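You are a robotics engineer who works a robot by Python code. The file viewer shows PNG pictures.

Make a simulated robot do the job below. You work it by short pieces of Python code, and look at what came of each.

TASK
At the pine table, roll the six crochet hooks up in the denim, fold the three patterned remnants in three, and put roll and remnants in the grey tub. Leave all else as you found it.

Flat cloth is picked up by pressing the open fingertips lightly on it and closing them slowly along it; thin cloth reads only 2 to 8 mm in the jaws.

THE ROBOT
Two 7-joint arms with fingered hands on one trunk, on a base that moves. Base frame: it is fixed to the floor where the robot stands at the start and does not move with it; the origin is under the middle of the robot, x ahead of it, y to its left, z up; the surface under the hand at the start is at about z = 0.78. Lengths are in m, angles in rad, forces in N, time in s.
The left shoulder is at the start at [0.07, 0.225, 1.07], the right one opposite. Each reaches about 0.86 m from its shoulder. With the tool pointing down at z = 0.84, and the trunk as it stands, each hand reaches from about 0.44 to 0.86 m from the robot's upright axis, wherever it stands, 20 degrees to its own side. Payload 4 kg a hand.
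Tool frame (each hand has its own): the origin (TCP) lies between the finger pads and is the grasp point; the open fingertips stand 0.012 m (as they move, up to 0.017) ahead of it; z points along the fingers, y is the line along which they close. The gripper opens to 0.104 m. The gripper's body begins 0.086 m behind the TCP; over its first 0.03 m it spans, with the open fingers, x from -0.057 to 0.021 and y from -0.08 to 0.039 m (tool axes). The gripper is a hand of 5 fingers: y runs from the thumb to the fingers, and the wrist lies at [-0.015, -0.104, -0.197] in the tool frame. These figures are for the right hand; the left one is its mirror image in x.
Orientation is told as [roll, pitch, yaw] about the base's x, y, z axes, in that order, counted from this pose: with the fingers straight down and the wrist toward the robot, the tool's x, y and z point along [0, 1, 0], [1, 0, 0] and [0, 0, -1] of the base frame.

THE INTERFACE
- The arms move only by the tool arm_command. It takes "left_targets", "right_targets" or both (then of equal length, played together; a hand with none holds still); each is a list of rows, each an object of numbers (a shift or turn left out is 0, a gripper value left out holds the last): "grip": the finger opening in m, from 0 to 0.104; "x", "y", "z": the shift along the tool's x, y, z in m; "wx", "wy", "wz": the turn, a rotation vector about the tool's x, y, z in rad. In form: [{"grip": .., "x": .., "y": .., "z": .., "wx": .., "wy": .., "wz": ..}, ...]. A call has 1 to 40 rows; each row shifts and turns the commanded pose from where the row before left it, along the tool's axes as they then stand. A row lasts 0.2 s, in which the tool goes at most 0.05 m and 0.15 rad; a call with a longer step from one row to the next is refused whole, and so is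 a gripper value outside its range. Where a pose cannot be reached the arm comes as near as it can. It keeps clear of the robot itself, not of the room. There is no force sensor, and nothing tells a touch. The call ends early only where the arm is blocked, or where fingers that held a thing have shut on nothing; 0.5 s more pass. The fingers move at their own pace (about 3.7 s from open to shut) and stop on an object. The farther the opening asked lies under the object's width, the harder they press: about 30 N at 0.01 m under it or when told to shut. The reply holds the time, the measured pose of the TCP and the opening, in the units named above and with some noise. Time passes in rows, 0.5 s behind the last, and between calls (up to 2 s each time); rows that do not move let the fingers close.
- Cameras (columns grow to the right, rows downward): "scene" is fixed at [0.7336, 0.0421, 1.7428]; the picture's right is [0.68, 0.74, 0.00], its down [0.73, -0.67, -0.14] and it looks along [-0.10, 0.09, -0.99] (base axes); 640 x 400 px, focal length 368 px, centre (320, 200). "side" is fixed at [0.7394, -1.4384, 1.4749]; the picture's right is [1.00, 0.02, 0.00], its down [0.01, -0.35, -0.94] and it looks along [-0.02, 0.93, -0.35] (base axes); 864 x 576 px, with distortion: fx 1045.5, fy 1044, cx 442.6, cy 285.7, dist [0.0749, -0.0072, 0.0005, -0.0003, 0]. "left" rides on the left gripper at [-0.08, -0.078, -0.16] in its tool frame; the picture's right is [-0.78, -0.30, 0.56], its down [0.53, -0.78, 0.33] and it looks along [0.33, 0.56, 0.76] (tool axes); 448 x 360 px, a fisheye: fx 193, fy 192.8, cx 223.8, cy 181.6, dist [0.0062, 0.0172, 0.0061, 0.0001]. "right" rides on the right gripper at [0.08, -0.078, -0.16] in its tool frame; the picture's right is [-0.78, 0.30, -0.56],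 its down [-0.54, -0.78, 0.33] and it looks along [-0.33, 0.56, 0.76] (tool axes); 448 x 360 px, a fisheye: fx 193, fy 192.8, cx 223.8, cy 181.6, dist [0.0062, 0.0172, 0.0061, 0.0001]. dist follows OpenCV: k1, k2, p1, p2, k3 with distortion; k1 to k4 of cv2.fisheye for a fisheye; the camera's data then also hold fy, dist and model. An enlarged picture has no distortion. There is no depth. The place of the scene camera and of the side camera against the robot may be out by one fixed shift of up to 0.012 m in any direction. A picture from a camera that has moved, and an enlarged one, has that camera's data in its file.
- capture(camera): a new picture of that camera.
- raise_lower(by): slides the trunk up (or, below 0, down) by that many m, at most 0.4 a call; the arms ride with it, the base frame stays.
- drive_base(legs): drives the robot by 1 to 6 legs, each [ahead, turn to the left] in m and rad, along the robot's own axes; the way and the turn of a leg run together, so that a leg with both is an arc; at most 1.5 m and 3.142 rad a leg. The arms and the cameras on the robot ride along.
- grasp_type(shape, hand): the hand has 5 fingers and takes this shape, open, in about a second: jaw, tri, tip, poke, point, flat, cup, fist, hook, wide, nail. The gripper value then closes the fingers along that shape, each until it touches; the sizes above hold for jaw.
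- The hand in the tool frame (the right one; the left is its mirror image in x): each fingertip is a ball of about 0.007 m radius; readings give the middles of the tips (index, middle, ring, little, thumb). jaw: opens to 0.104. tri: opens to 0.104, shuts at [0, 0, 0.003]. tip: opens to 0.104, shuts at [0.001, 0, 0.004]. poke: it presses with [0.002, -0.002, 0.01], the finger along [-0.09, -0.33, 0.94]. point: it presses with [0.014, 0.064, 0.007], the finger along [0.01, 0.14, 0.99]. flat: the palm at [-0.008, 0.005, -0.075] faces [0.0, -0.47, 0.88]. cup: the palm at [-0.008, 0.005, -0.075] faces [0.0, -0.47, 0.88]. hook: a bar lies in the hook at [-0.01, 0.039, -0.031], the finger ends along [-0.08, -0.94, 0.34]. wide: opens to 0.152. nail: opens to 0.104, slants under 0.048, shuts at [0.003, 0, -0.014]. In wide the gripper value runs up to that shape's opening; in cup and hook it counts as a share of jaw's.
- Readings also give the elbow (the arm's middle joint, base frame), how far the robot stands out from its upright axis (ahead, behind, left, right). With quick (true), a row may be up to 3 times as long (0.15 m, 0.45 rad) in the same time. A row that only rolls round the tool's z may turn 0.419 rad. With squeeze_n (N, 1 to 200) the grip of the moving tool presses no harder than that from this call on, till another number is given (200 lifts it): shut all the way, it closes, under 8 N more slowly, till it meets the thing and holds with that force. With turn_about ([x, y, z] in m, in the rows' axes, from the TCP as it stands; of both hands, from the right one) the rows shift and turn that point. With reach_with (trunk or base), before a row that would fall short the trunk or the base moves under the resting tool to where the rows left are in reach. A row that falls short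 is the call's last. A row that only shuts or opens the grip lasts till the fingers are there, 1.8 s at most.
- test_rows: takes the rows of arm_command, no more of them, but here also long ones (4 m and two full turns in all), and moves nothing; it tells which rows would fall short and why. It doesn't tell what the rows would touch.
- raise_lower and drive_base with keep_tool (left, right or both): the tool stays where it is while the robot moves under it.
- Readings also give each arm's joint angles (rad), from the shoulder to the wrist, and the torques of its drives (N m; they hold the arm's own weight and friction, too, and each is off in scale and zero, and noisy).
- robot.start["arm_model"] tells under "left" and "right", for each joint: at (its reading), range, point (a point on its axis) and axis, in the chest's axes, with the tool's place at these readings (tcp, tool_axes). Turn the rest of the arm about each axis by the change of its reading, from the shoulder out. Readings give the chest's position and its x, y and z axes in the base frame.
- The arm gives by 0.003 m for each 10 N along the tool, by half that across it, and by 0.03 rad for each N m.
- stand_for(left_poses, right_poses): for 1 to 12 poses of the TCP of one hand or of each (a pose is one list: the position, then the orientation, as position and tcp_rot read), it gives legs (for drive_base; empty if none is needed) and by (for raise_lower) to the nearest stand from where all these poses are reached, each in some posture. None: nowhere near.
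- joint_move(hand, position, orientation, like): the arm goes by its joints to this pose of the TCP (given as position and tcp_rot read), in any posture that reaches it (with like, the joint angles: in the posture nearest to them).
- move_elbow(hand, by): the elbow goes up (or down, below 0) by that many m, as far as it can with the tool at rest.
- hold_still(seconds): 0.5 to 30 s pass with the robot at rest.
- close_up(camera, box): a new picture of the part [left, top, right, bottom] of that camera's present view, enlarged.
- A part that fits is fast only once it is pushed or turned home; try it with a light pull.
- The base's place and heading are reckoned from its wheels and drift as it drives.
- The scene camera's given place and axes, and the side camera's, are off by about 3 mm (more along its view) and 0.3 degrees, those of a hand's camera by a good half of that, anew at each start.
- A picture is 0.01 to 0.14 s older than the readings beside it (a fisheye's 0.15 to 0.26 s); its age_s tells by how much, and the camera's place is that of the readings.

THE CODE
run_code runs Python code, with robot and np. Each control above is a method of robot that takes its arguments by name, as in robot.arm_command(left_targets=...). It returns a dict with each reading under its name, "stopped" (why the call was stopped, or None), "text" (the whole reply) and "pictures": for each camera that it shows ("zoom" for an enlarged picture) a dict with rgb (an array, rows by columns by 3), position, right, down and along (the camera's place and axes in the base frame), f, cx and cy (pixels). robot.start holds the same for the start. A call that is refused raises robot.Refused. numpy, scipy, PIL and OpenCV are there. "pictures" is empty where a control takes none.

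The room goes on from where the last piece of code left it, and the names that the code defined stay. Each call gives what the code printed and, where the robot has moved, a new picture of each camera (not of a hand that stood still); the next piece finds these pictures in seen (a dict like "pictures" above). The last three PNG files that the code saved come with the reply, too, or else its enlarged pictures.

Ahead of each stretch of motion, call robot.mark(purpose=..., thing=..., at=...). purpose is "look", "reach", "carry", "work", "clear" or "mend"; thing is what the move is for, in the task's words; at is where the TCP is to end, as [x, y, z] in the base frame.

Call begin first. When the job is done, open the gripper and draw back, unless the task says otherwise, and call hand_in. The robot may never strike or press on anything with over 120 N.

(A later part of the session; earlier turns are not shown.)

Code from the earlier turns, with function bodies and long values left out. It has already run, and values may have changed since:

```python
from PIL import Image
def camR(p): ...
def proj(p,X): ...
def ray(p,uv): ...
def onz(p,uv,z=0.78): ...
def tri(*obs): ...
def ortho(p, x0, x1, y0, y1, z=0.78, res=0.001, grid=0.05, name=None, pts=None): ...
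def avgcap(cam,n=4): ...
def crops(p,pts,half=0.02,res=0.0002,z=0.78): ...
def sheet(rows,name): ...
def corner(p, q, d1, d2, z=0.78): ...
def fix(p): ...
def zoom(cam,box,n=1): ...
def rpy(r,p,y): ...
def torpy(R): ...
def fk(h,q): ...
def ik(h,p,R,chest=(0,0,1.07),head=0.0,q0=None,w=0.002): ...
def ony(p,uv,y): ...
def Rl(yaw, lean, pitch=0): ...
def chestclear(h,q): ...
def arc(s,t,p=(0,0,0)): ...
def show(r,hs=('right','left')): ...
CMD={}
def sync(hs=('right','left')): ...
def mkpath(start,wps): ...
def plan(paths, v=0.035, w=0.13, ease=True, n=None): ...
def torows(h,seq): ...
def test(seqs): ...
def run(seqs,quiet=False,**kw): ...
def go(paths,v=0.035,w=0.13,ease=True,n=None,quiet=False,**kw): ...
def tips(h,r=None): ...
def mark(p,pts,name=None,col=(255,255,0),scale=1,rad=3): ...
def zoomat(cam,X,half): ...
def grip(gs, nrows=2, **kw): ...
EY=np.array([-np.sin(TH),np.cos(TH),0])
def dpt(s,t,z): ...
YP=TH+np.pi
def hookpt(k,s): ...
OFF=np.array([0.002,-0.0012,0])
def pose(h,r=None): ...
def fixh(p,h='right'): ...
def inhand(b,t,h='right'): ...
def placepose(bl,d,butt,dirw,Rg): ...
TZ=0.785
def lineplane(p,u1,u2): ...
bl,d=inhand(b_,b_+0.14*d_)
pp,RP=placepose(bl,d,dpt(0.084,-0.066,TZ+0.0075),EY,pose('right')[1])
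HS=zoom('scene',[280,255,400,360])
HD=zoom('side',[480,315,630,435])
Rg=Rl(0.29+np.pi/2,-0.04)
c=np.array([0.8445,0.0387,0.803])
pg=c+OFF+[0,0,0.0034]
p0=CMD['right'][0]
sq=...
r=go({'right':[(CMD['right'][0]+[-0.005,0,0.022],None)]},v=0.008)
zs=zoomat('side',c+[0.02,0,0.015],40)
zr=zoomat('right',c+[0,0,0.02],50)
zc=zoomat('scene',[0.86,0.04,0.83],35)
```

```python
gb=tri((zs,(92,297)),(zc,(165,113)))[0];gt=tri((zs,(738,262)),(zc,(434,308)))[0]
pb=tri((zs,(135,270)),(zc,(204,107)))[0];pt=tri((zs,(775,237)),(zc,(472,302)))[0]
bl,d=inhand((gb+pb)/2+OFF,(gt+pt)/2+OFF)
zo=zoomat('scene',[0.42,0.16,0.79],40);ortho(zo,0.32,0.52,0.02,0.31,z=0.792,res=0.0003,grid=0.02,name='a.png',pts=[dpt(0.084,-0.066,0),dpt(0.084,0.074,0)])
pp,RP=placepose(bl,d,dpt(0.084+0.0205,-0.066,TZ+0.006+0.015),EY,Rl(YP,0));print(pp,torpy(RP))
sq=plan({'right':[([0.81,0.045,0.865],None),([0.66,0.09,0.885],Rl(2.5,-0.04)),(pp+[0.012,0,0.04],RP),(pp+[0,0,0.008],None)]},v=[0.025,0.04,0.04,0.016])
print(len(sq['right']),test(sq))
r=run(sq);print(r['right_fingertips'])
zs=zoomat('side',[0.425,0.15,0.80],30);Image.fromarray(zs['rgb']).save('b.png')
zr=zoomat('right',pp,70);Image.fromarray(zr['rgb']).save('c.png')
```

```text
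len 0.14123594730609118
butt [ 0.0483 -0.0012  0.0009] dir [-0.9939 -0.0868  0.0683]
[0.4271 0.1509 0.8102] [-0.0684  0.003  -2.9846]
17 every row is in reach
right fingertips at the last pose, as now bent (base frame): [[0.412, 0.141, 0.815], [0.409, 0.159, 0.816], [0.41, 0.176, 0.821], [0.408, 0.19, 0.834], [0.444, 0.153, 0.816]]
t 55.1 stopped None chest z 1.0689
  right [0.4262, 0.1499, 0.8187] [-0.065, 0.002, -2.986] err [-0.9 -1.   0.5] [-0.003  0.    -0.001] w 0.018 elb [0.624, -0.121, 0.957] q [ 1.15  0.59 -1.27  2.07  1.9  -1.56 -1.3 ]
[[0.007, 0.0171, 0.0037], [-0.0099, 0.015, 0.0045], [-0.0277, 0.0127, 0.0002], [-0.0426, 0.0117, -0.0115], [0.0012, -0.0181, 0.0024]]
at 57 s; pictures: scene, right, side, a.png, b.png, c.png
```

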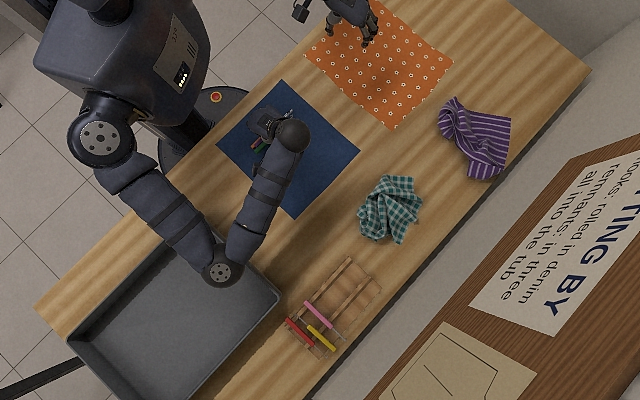

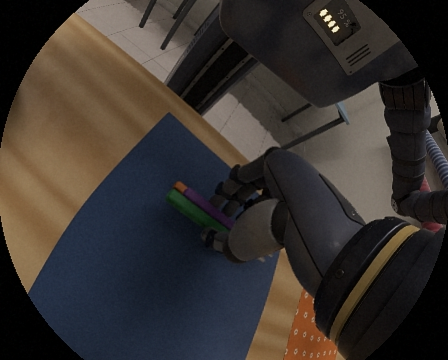

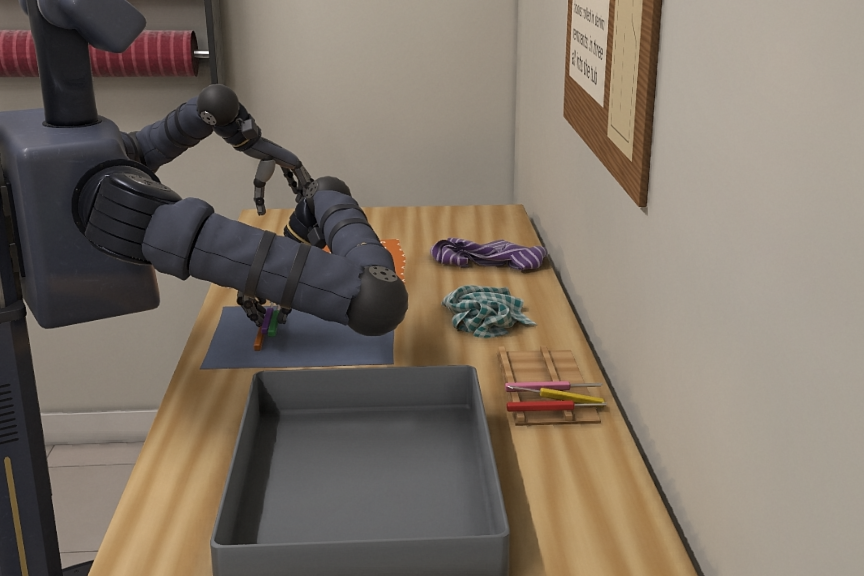

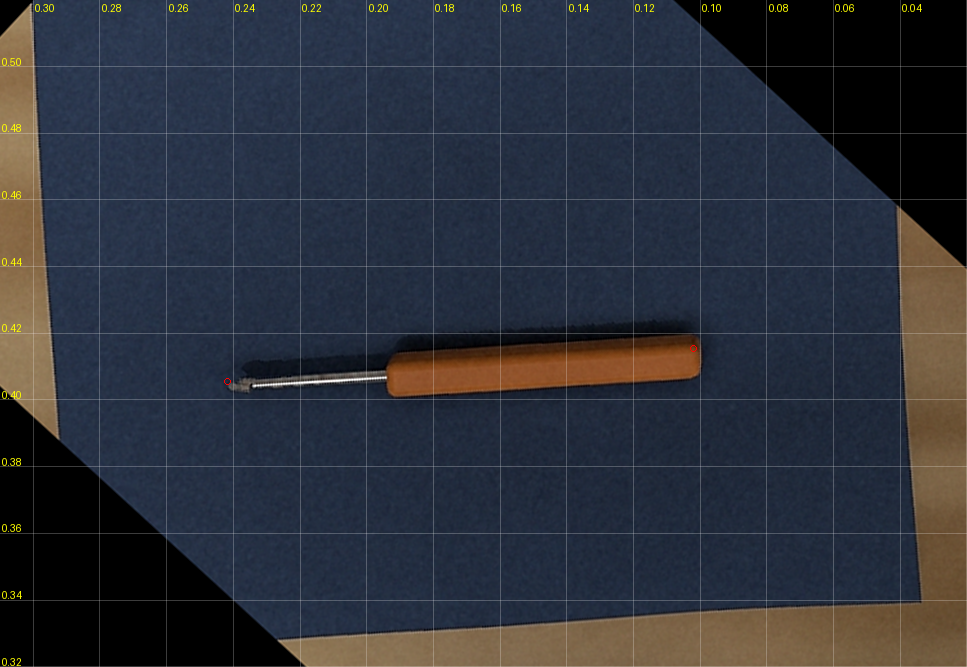

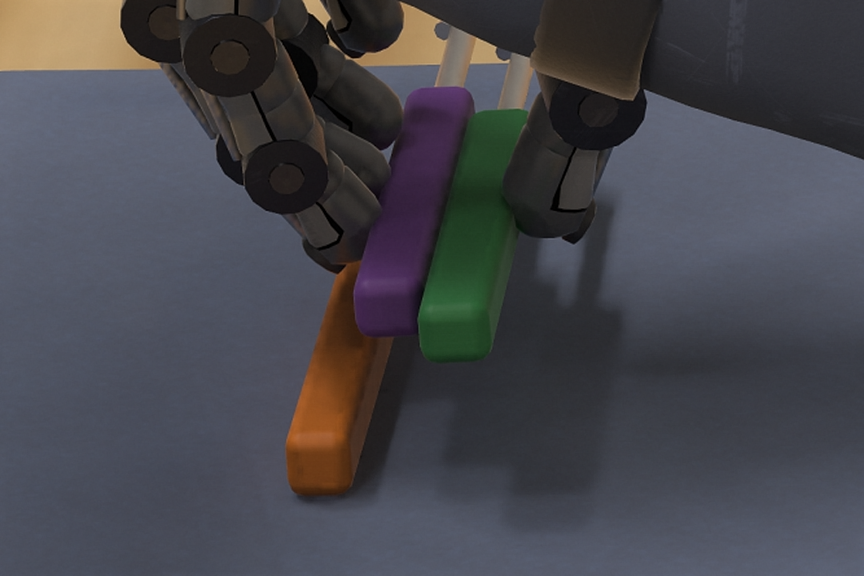

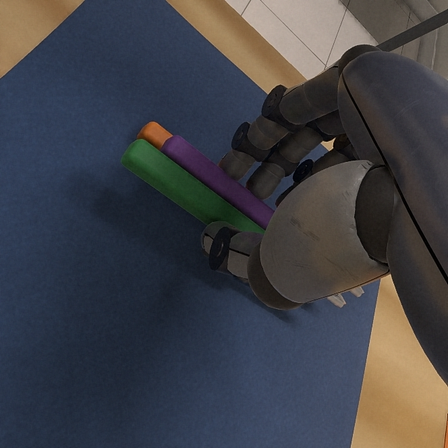

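```python
r=go({'right':[(pp+[0.0008,0,-0.001],None)]},v=0.006,n=3);print(tips('right')[:,2])
r=grip({'right':0.032},nrows=1)
zs=zoomat('side',[0.425,0.15,0.80],30);Image.fromarray(zs['rgb']).save('b.png')
hk={'pink':[((0.8022,-0.0623)),((0.896,-0.055))]}
HS=zoom('scene',[280,255,400,360]);HD=zoom('side',[480,315,630,435])
ortho(HS,0.78,0.97,-0.16,0.0,z=0.803,res=0.00025,grid=0.02,name='a.png')
```

```text
t 59.7 stopped None chest z 1.0689
  right [0.4279, 0.1504, 0.8102] [-0.065, 0.003, -2.986] err [-0.  -0.5  1. ] [-0.003 -0.001 -0.001] w 0.018 elb [0.623, -0.123, 0.954] q [ 1.13  0.59 -1.28  2.06  1.88 -1.55 -1.32]
[0.806  0.8063 0.8118 0.8244 0.8078]
t 61.4 right w 0.0299 err [-0.2 -0.3  1.2] stopped None tips [[0.006, 0.0232, 0.0048], [-0.0101, 0.0234, 0.0045], [-0.0278, 0.0239, -0.0003], [-0.0427, 0.0259, -0.0121], [-0.0005, -0.024, 0.0028]]
at 61 s; pictures: scene, right, side, b.png, a.png
```

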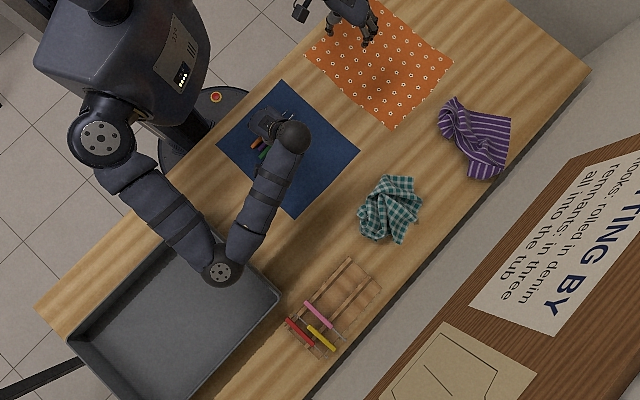

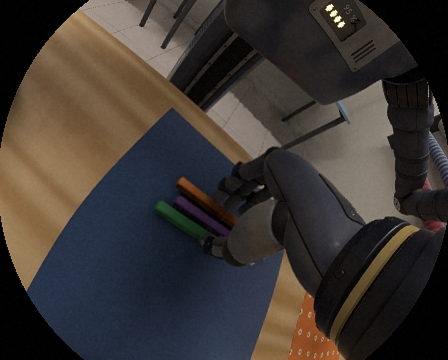

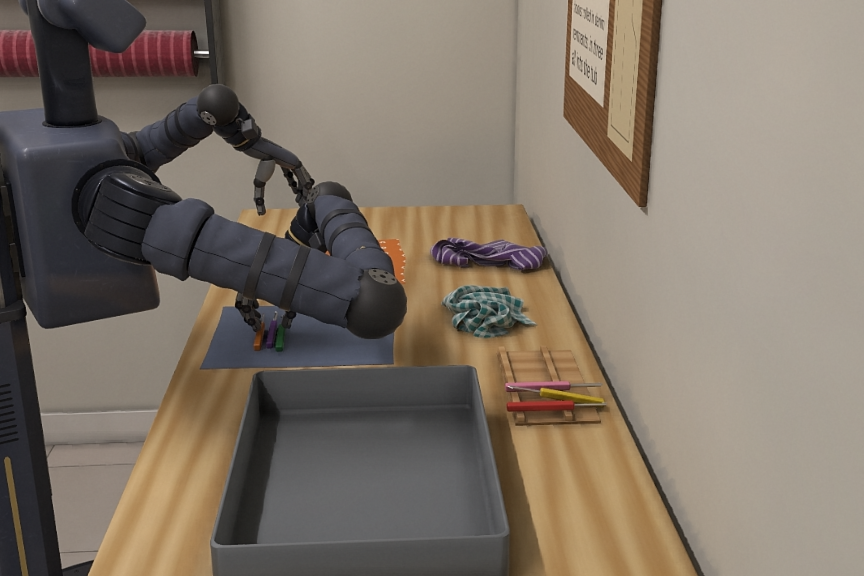

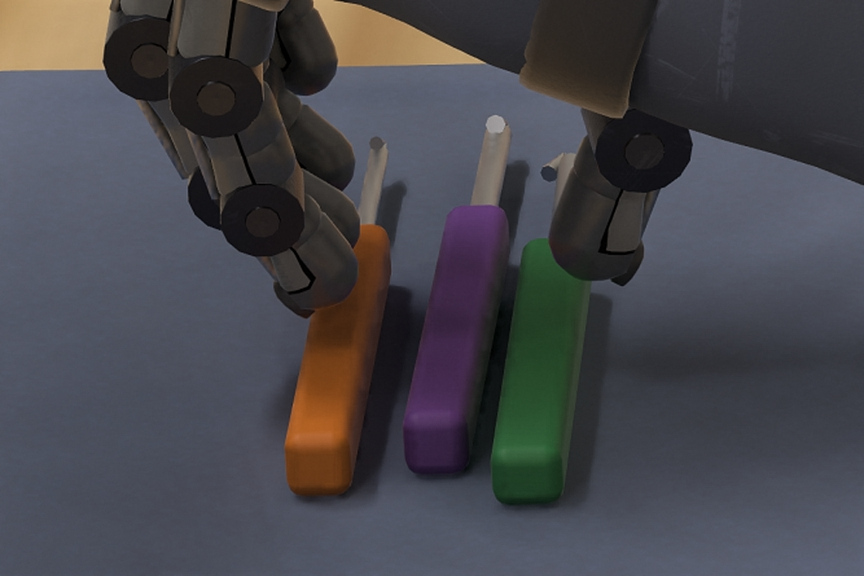

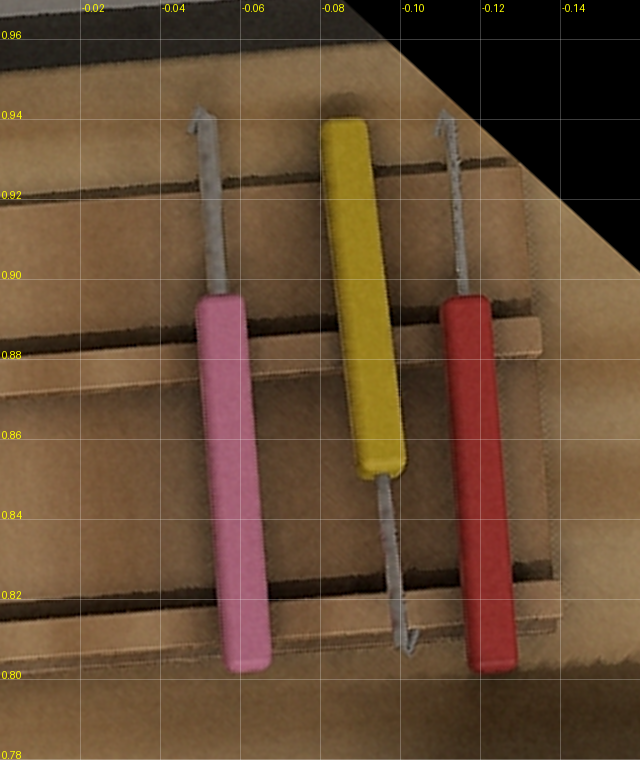

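```python
Ry=Rl(0.09+np.pi/2,0.0)
c=np.array([0.9045,-0.0912,0.8002])
pg=c+OFF+[0,0.002,0.003]
robot.mark(purpose='reach',thing='crochet hooks',at=pg.tolist())
p0=CMD['right'][0]
sq=plan({'right':[(p0+[0.004,0,0.025],None,0.032),(p0+[0.08,-0.02,0.07],Rl(YP-0.25,-0.06),0.02),([0.85,-0.07,0.885],Ry,0.02),(pg+[0,0,0.025],None)]},v=[0.02,0.04,0.045,0.025])
print(len(sq['right']),test(sq))
r=run(sq)
zs=zoomat('side',c,40);mark(zs,np.r_[tips('right'),[c]],'a.png')
zr=fixh(zoomat('right',c+[-0.02,0,0],60));mark(zr,np.r_[tips('right')-[0,0,0.025],np.array([[0.8975,-0.055,0.803],[0.8975,-0.1165,0.803],[0.853,-0.0957,0.8115]])+OFF],'b.png',scale=2)
```

```text
19 every row is in reach
right fingertips at the last pose, as now bent (base frame): [[0.898, -0.068, 0.824], [0.915, -0.066, 0.824], [0.932, -0.064, 0.828], [0.947, -0.061, 0.84], [0.908, -0.114, 0.825]]
t 65.7 stopped None chest z 1.0695
  right [0.9061, -0.0901, 0.828] [0.005, -0.002, 1.66] err [-0.4  0.3 -0.2] [ 0.002  0.005 -0.001] w 0.02 elb [0.622, -0.224, 1.022] q [ 1.3   0.93 -1.04  0.58  1.87 -1.56 -1.49]
at 66 s; pictures: scene, right, side, a.png, b.png
```

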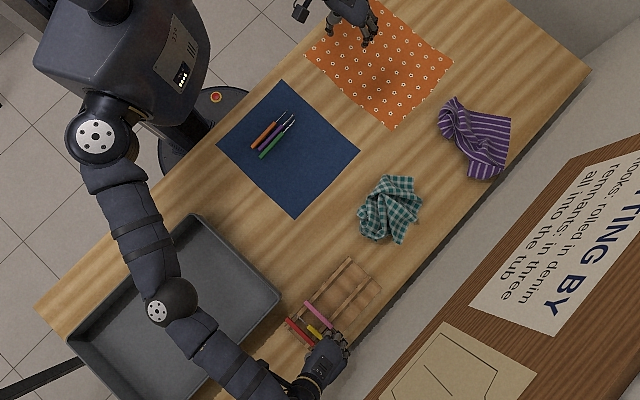

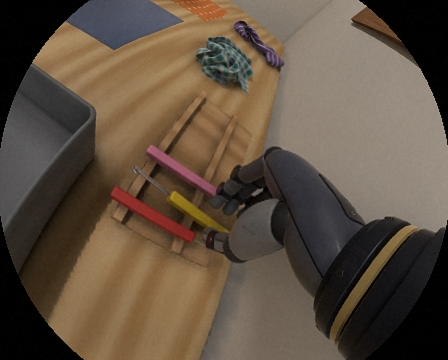

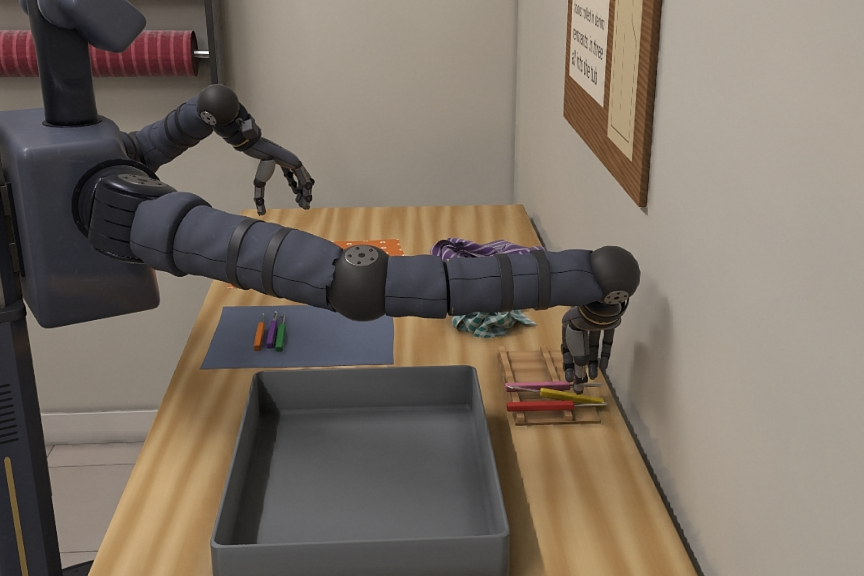

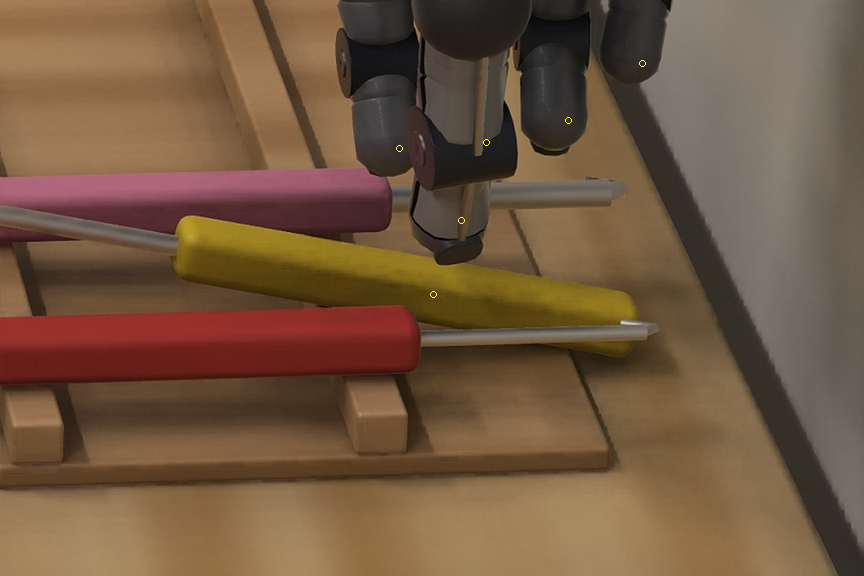

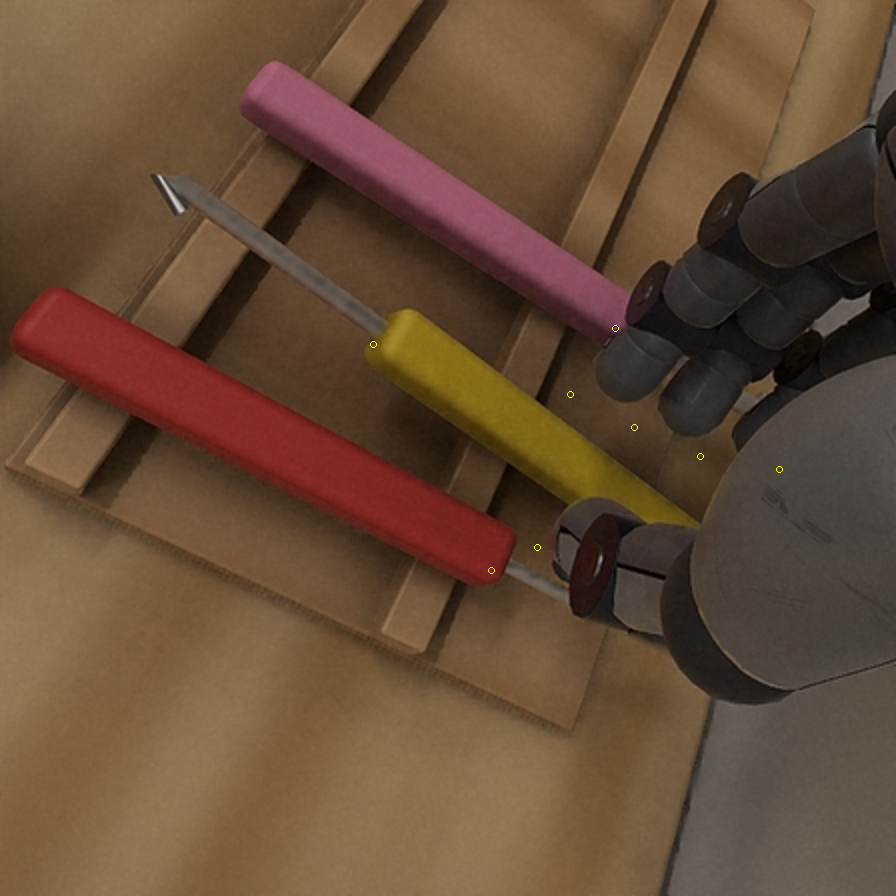

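```python
r=go({'right':[(pg+[0.001,0.0015,0],None)]},v=0.01)
r=grip({'right':0.0},nrows=1,squeeze_n=12)
robot.mark(purpose='carry',thing='crochet hooks',at=dpt(0.083,0.005,0.807).tolist())
r=go({'right':[(CMD['right'][0]+[-0.008,0,0.03],None)]},v=0.01);print(r['right_fingertips'])
zs=zoomat('side',c+[-0.03,0,0.02],45);zr=zoomat('right',c+[-0.03,0,0.03],60);zc=zoomat('scene',[0.87,-0.09,0.83],35)
```

```text
t 67.0 stopped None chest z 1.0695
  right [0.9072, -0.0886, 0.8035] [0.005, -0.002, 1.66] err [-0.3  0.3  0.3] [ 0.002  0.005 -0.001] w 0.02 elb [0.623, -0.218, 1.013] q [ 1.26  0.91 -1.03  0.55  1.87 -1.53 -1.53]
t 68.3 right w 0.007 err [-0.1  0.4  0.3] stopped None tips [[0.0045, 0.0111, 0.0043], [-0.0105, 0.0111, 0.0044], [-0.0272, 0.0048, 0.0], [-0.0423, 0.0071, -0.0108], [0.0016, -0.0106, 0.004]]
t 69.8 stopped None chest z 1.0695
  right [0.8995, -0.0889, 0.8334] [0.004, -0.002, 1.66] err [0.  0.  0.2] [ 0.002  0.004 -0.001] w 0.0064 elb [0.617, -0.237, 1.02] q [ 1.27  0.97 -1.01  0.68  1.87 -1.55 -1.44]
[[0.0058, 0.0113, 0.0046], [-0.0105, 0.0111, 0.0044], [-0.0272, 0.0048, 0.0], [-0.0423, 0.0071, -0.0108], [0.0016, -0.0106, 0.004]]
at 70 s; pictures: scene, right, side, 125_zoom.png, 127_zoom.png, 128_zoom.png
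```

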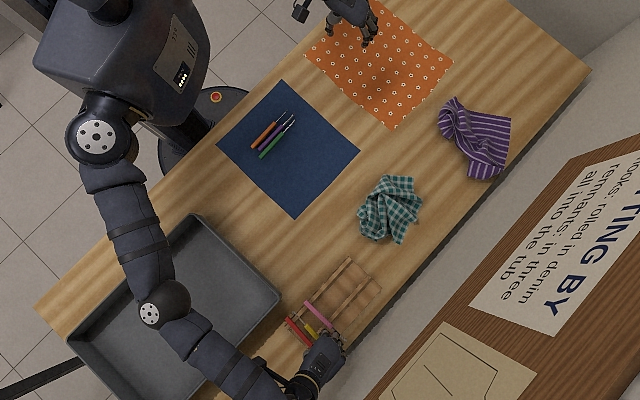

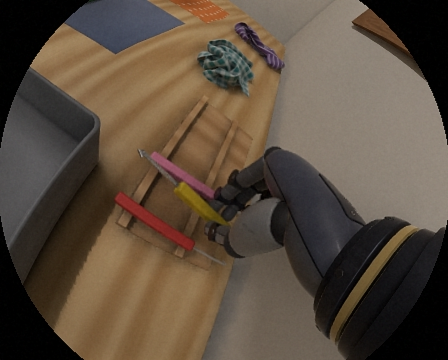

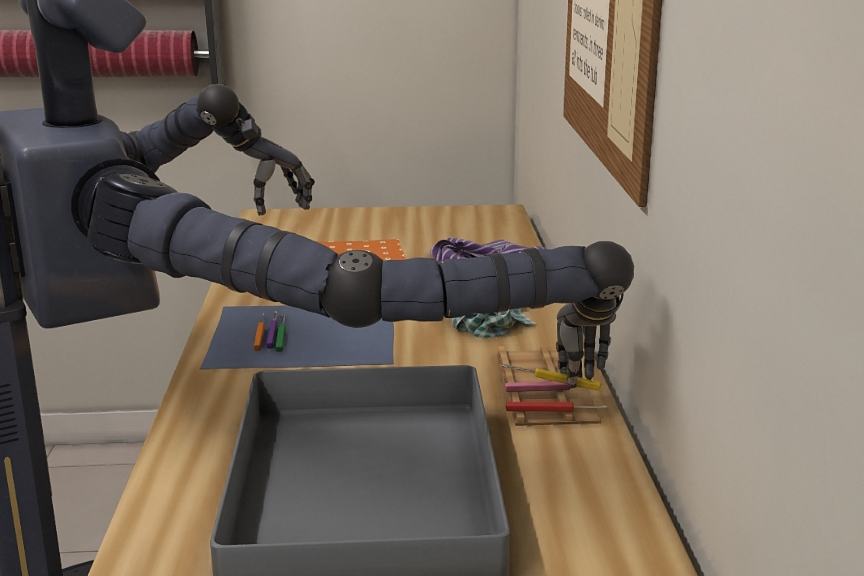

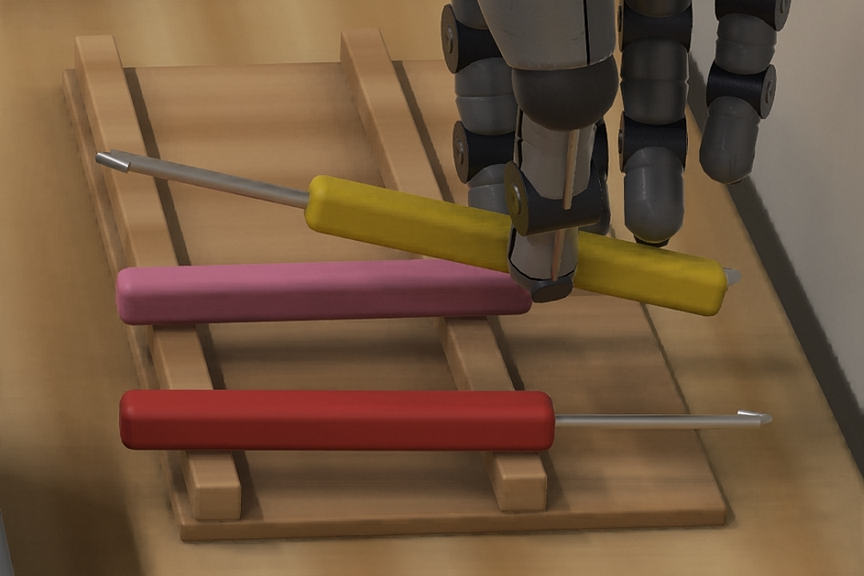

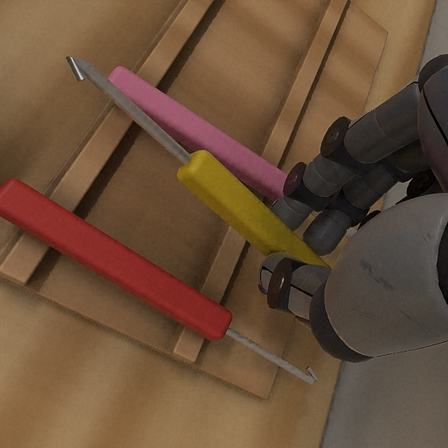

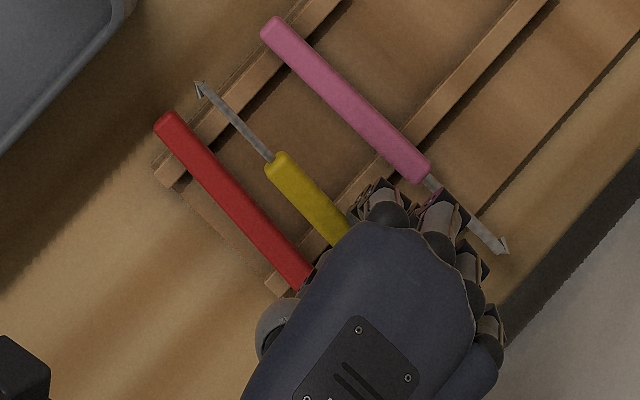

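```python
t_=tri((zs,(97,159)),(zc,(198,83)))[0];n_=tri((zs,(309,202)),(zc,(274,161)))[0]
OFF=np.array([0.0022,0.0,0])
bl,d=inhand(t_+OFF,n_+OFF)
zo=zoomat('scene',[0.43,0.16,0.79],36);ortho(zo,0.37,0.49,0.05,0.28,z=0.795,res=0.00025,grid=0.02,name='a.png',pts=[dpt(s,t,0) for s in(0.083,0.104,0.121) for t in(-0.066,0.026)])
pp,RP=placepose(bl,d,dpt(0.084,-0.094,TZ+0.018+0.001),EY,Rl(YP,0));print(pp,torpy(RP))
sq=plan({'right':[([0.86,-0.07,0.875],None),([0.68,0.04,0.895],Rl(2.4,-0.1)),(pp+[0.012,0,0.04],RP),(pp+[0,0,0.008],None)]},v=[0.025,0.04,0.04,0.016])
print(len(sq['right']),test(sq))
r=run(sq);print(r['right_fingertips'])
zs=zoomat('side',[0.425,0.15,0.80],30);Image.fromarray(zs['rgb']).save('b.png')
zr=zoomat('right',pp,70);Image.fromarray(zr['rgb']).save('c.png')
```

```text
len 0.04728614134649783
butt [ 0.0992  0.005  -0.0178] dir [-0.9737 -0.0753  0.215 ]
[0.4077 0.1745 0.808 ] [-0.2167  0.0082 -2.9962]
20 every row is in reach
right fingertips at the last pose, as now bent (base frame): [[0.397, 0.167, 0.811], [0.395, 0.184, 0.815], [0.398, 0.199, 0.823], [0.394, 0.212, 0.838], [0.418, 0.175, 0.814]]
t 74.3 stopped None chest z 1.0699
  right [0.4075, 0.174, 0.8171] [-0.22, 0.003, -2.995] err [-0.2 -0.5  1.1] [0.003 0.006 0.001] w 0.0061 elb [0.62, -0.123, 0.948] q [ 1.1   0.59 -1.25  2.12  1.83 -1.43 -1.34]
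[[0.0055, 0.0092, 0.0041], [-0.0114, 0.0099, 0.0035], [-0.0272, 0.0048, 0.0], [-0.0423, 0.0071, -0.0108], [-0.0002, -0.0123, 0.0025]]
at 74 s; pictures: scene, right, side, a.png, b.png, c.png
```

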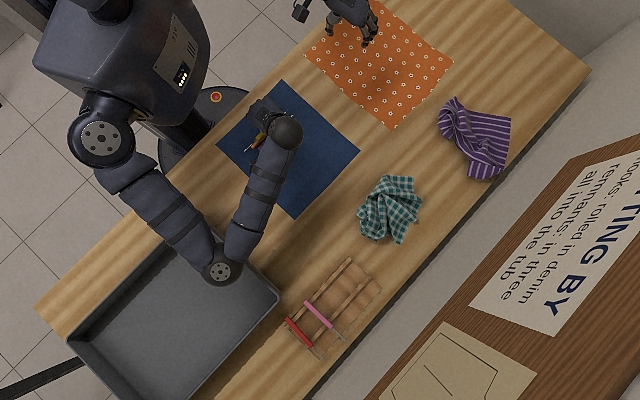

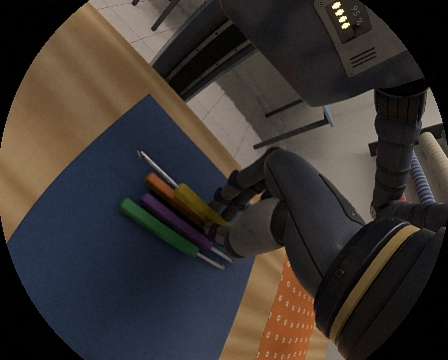

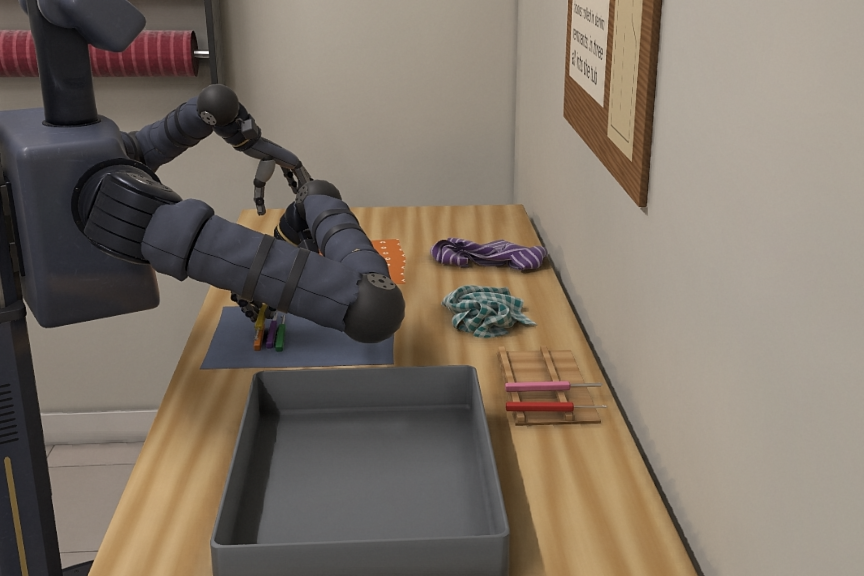

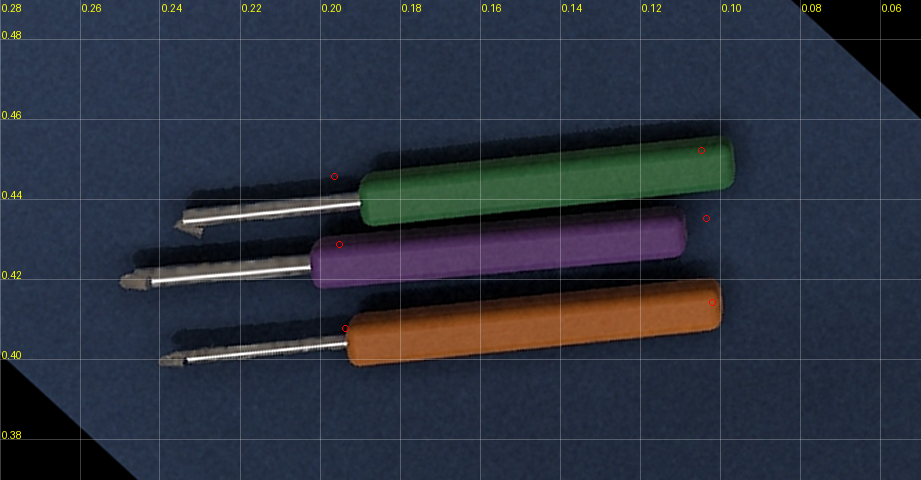

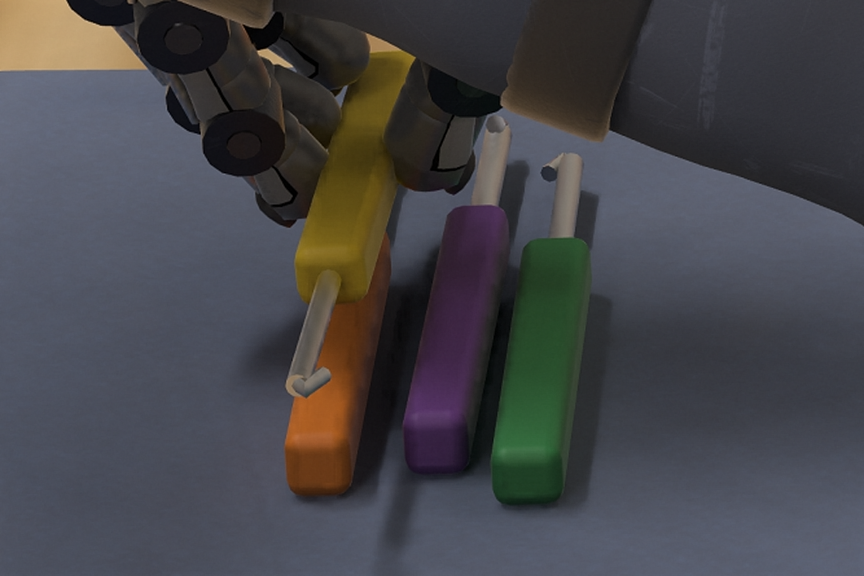

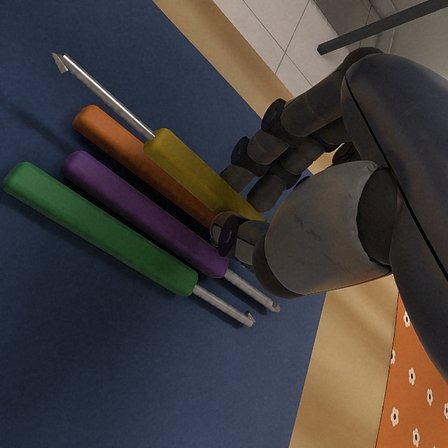

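```python
zr_=fixh(zr)
n_=tri((zs,(330,278)),(zr_,(154,139)))[0];t_=tri((zs,(297,384)),(zr_,(57,56)))[0];ob=tri((zs,(319,462)),(zr_,(82,113)))[0]
print(n_,t_,ob)
o1,n1=lineplane(zr_,(57,56),(215,197));o2,n2=lineplane(zs,(297,384),(380,75))
d_=np.cross(n1,n2);d_/=np.linalg.norm(d_);d_*=np.sign(d_[1]);print(d_,(n_-t_)/np.linalg.norm(n_-t_))
do=np.array([-0.09,0.996,0])
print('orange under neck',ob+do*(n_[1]-ob[1]))
```

```text
[0.414  0.1223 0.8143] [0.4179 0.0752 0.8152] [0.4155 0.0984 0.791 ]
[-0.0986  0.9931 -0.064 ] [-0.0833  0.9963 -0.0192]
orange under neck [0.4133 0.1222 0.791 ]
at 74 s; pictures: none, as the robot has not moved
```

```python
r=go({'right':[(CMD['right'][0]+[0.0003,0,-0.0082],None)]},v=0.006,n=3);print(tips('right')[:,2])
r=grip({'right':0.022},nrows=1)
zs=zoomat('side',[0.425,0.15,0.80],30);Image.fromarray(zs['rgb']).save('b.png')
HS=zoom('scene',[280,255,400,360])
ortho(HS,0.78,0.97,-0.16,0.0,z=0.803,res=0.00025,grid=0.02,name='a.png')
```

```text
t 75.2 stopped None chest z 1.0698
  right [0.4077, 0.1743, 0.8085] [-0.22, 0.002, -2.995] err [-0.3 -0.2  0.7] [0.002 0.007 0.001] w 0.0055 elb [0.619, -0.125, 0.943] q [ 1.09  0.59 -1.26  2.12  1.81 -1.42 -1.36]
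[0.8022 0.8064 0.8149 0.8283 0.8061]
t 76.5 right w 0.0209 err [-0.2 -0.2  0.9] stopped None tips [[0.0061, 0.0183, 0.004], [-0.0109, 0.0178, 0.0033], [-0.028, 0.0193, -0.0001], [-0.0428, 0.0209, -0.0113], [0.0, -0.0189, 0.0029]]
at 76 s; pictures: scene, right, side, b.png, a.png
```

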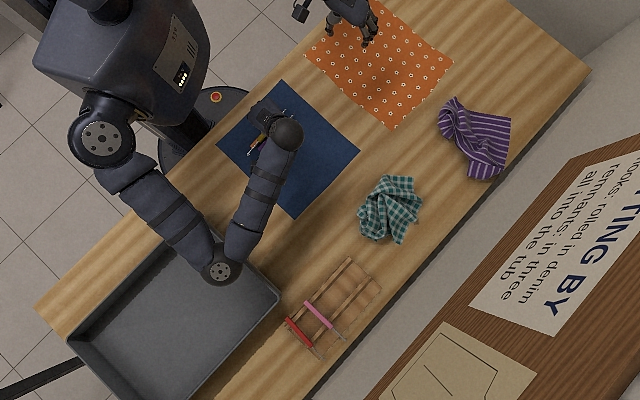

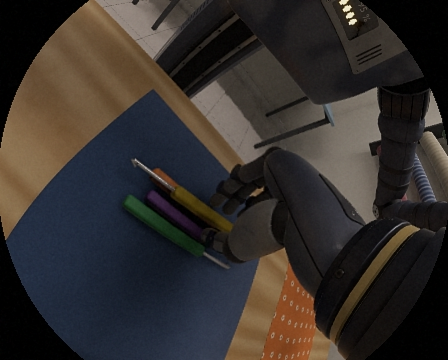

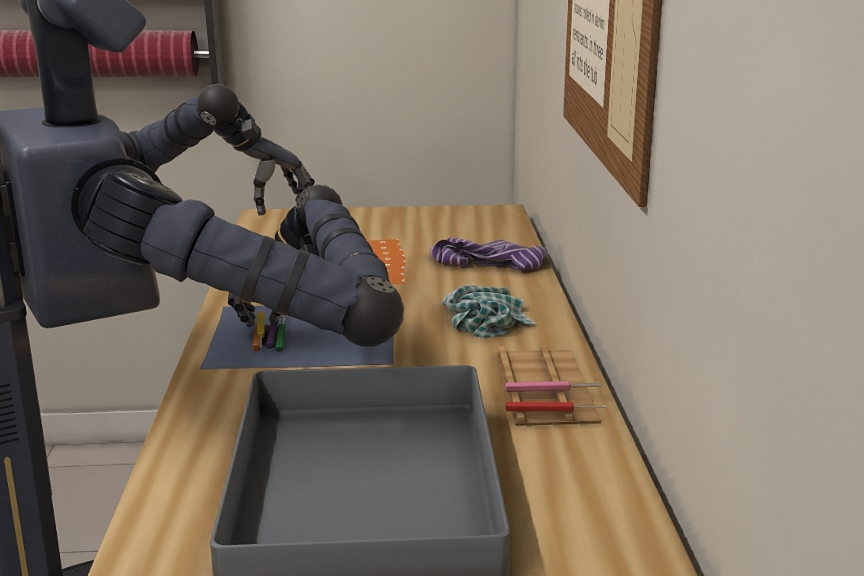

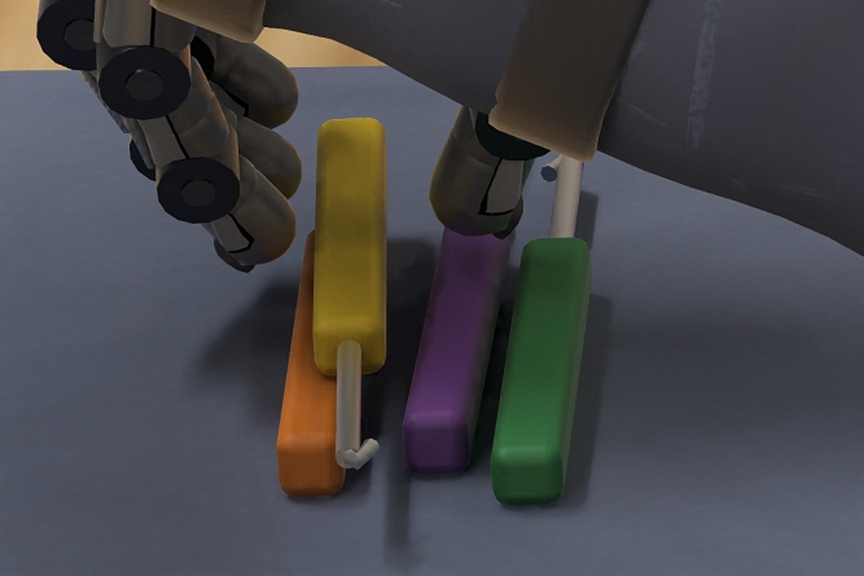

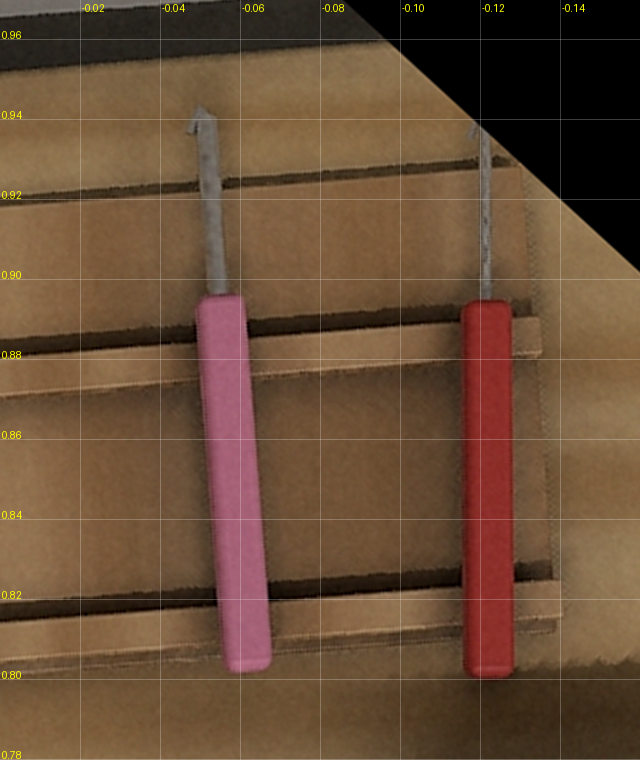

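```python
def fetch(c,yaw,lean=-0.04):
    Rg=Rl(yaw+np.pi/2,lean);pg=np.array(c)+OFF+[0,0,0.0032]
    robot.mark(purpose='reach',thing='crochet hooks',at=pg.tolist())
    p0,R_=CMD['right']
    sq=plan({'right':[(p0+[0.001,0,0.025],None),(p0+[0.08,-0.02,0.07],Rl(YP-0.25,-0.1),0.026),(pg+[-0.05,0.015,0.08],Rg,0.026),(pg+[0,0,0.025],None),(pg,None)]},v=[0.015,0.04,0.045,0.03,0.012])
    t=test(sq);assert t.startswith('every'),t
    r=run(sq)
    r=grip({'right':0.0},nrows=1,squeeze_n=12)
    robot.mark(purpose='carry',thing='crochet hooks',at=dpt(0.11,-0.02,0.807).tolist())
    r=go({'right':[(CMD['right'][0]+[-0.006,0,0.025],None)]},v=0.01);print(r['right_fingertips'])
    c=np.array(c)
    return zoomat('side',c+[0.02,0,0.02],45),zoomat('scene',c+[0.02,0,0.03],35)
zs,zc=fetch([0.848,-0.0588,0.803],0.075)
```

```text
t 80.9 stopped None chest z 1.0689
  right [0.8504, -0.0586, 0.8064] [-0.038, -0.002, 1.649] err [0.2 0.2 0.2] [0.002 0.002 0.003] w 0.0246 elb [0.585, -0.2951, 1.009] q [ 1.09  1.16 -1.05  1.15  1.96 -1.29 -1.25]
t 82.4 right w 0.0096 err [0.3 0.1 0.7] stopped None tips [[0.0061, 0.0135, 0.0042], [-0.011, 0.0107, 0.004], [-0.0266, 0.0074, -0.0014], [-0.0415, 0.008, -0.0121], [0.0019, -0.0099, 0.0019]]
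t 83.7 stopped None chest z 1.0689
  right [0.8443, -0.0591, 0.8314] [-0.04, 0.0, 1.649] err [ 0.1 -0.3  0.2] [0.    0.    0.003] w 0.0093 elb [0.582, -0.302, 1.017] q [ 1.12  1.18 -1.03  1.21  1.95 -1.32 -1.19]
[[0.0061, 0.0135, 0.0042], [-0.011, 0.0107, 0.004], [-0.0282, 0.0077, -0.0006], [-0.0415, 0.008, -0.0121], [0.0019, -0.0099, 0.0019]]
at 84 s; pictures: scene, right, side, 146_zoom.png, 147_zoom.png
```

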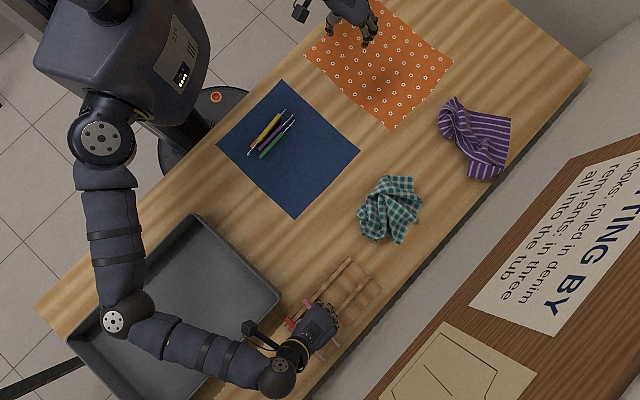

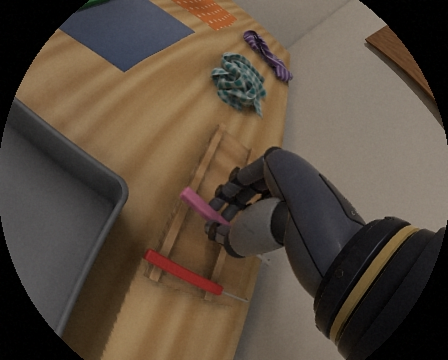

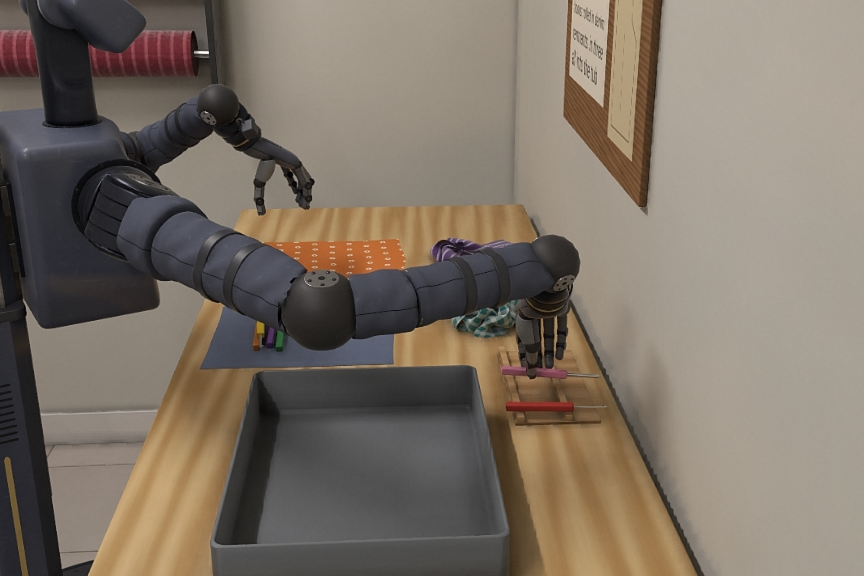

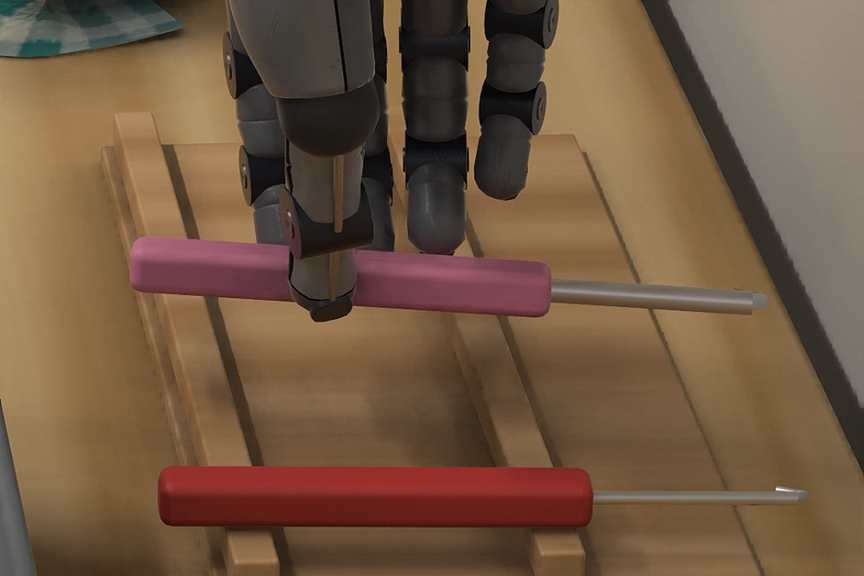

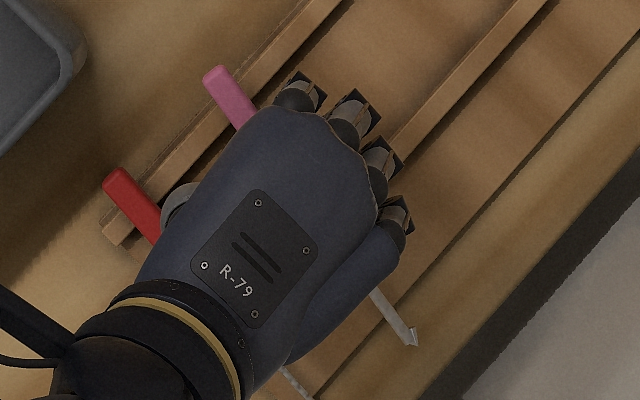

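```python
b_=tri((zs,(132,264)),(zc,(211,71)))[0];t_=tri((zs,(768,300)),(zc,(414,345)))[0]
bl,d=inhand(b_+OFF,t_+OFF)
zo=zoomat('scene',[0.43,0.16,0.79],36);ortho(zo,0.37,0.49,0.05,0.28,z=0.80,res=0.00025,grid=0.02,name='a.png')
dg=np.array([-0.05,1,0]);dg/=np.linalg.norm(dg)
mid=np.array([0.4445,0.148,TZ+0.018])
pp,RP=placepose(bl,d,mid-0.047*dg,dg,Rl(YP,0));print(pp,torpy(RP))
sq=plan({'right':[([0.81,-0.04,0.875],None),([0.68,0.04,0.895],Rl(2.4,-0.05)),(pp+[0.012,0,0.04],RP),(pp+[0,0,0.008],None)]},v=[0.025,0.04,0.04,0.016])
print(len(sq['right']),test(sq))
r=run(sq);print(r['right_fingertips'])
zs=zoomat('side',[0.435,0.15,0.80],30);Image.fromarray(zs['rgb']).save('b.png')
zr=zoomat('right',pp,70);Image.fromarray(zr['rgb']).save('c.png')
```

```text
len 0.14178817444380037
butt [0.0439 0.0051 0.0017] dir [-0.9846 -0.1669  0.0527]
[0.4424 0.1449 0.807 ] [-0.0526  0.005  -2.9239]
19 every row is in reach
right fingertips at the last pose, as now bent (base frame): [[0.431, 0.136, 0.812], [0.429, 0.153, 0.812], [0.428, 0.17, 0.817], [0.424, 0.183, 0.83], [0.452, 0.146, 0.814]]
t 87.9 stopped None chest z 1.0706
  right [0.4424, 0.1445, 0.8153] [-0.052, 0.003, -2.923] err [ 0.  -0.4  0.3] [-0.001  0.002  0.001] w 0.009 elb [0.624, -0.123, 0.958] q [ 1.14  0.6  -1.26  2.03  1.91 -1.62 -1.39]
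[[0.0057, 0.012, 0.0047], [-0.0104, 0.0104, 0.0023], [-0.0282, 0.0077, -0.0006], [-0.0415, 0.008, -0.0121], [0.0005, -0.0116, 0.0026]]
at 88 s; pictures: scene, right, side, a.png, b.png, c.png
```

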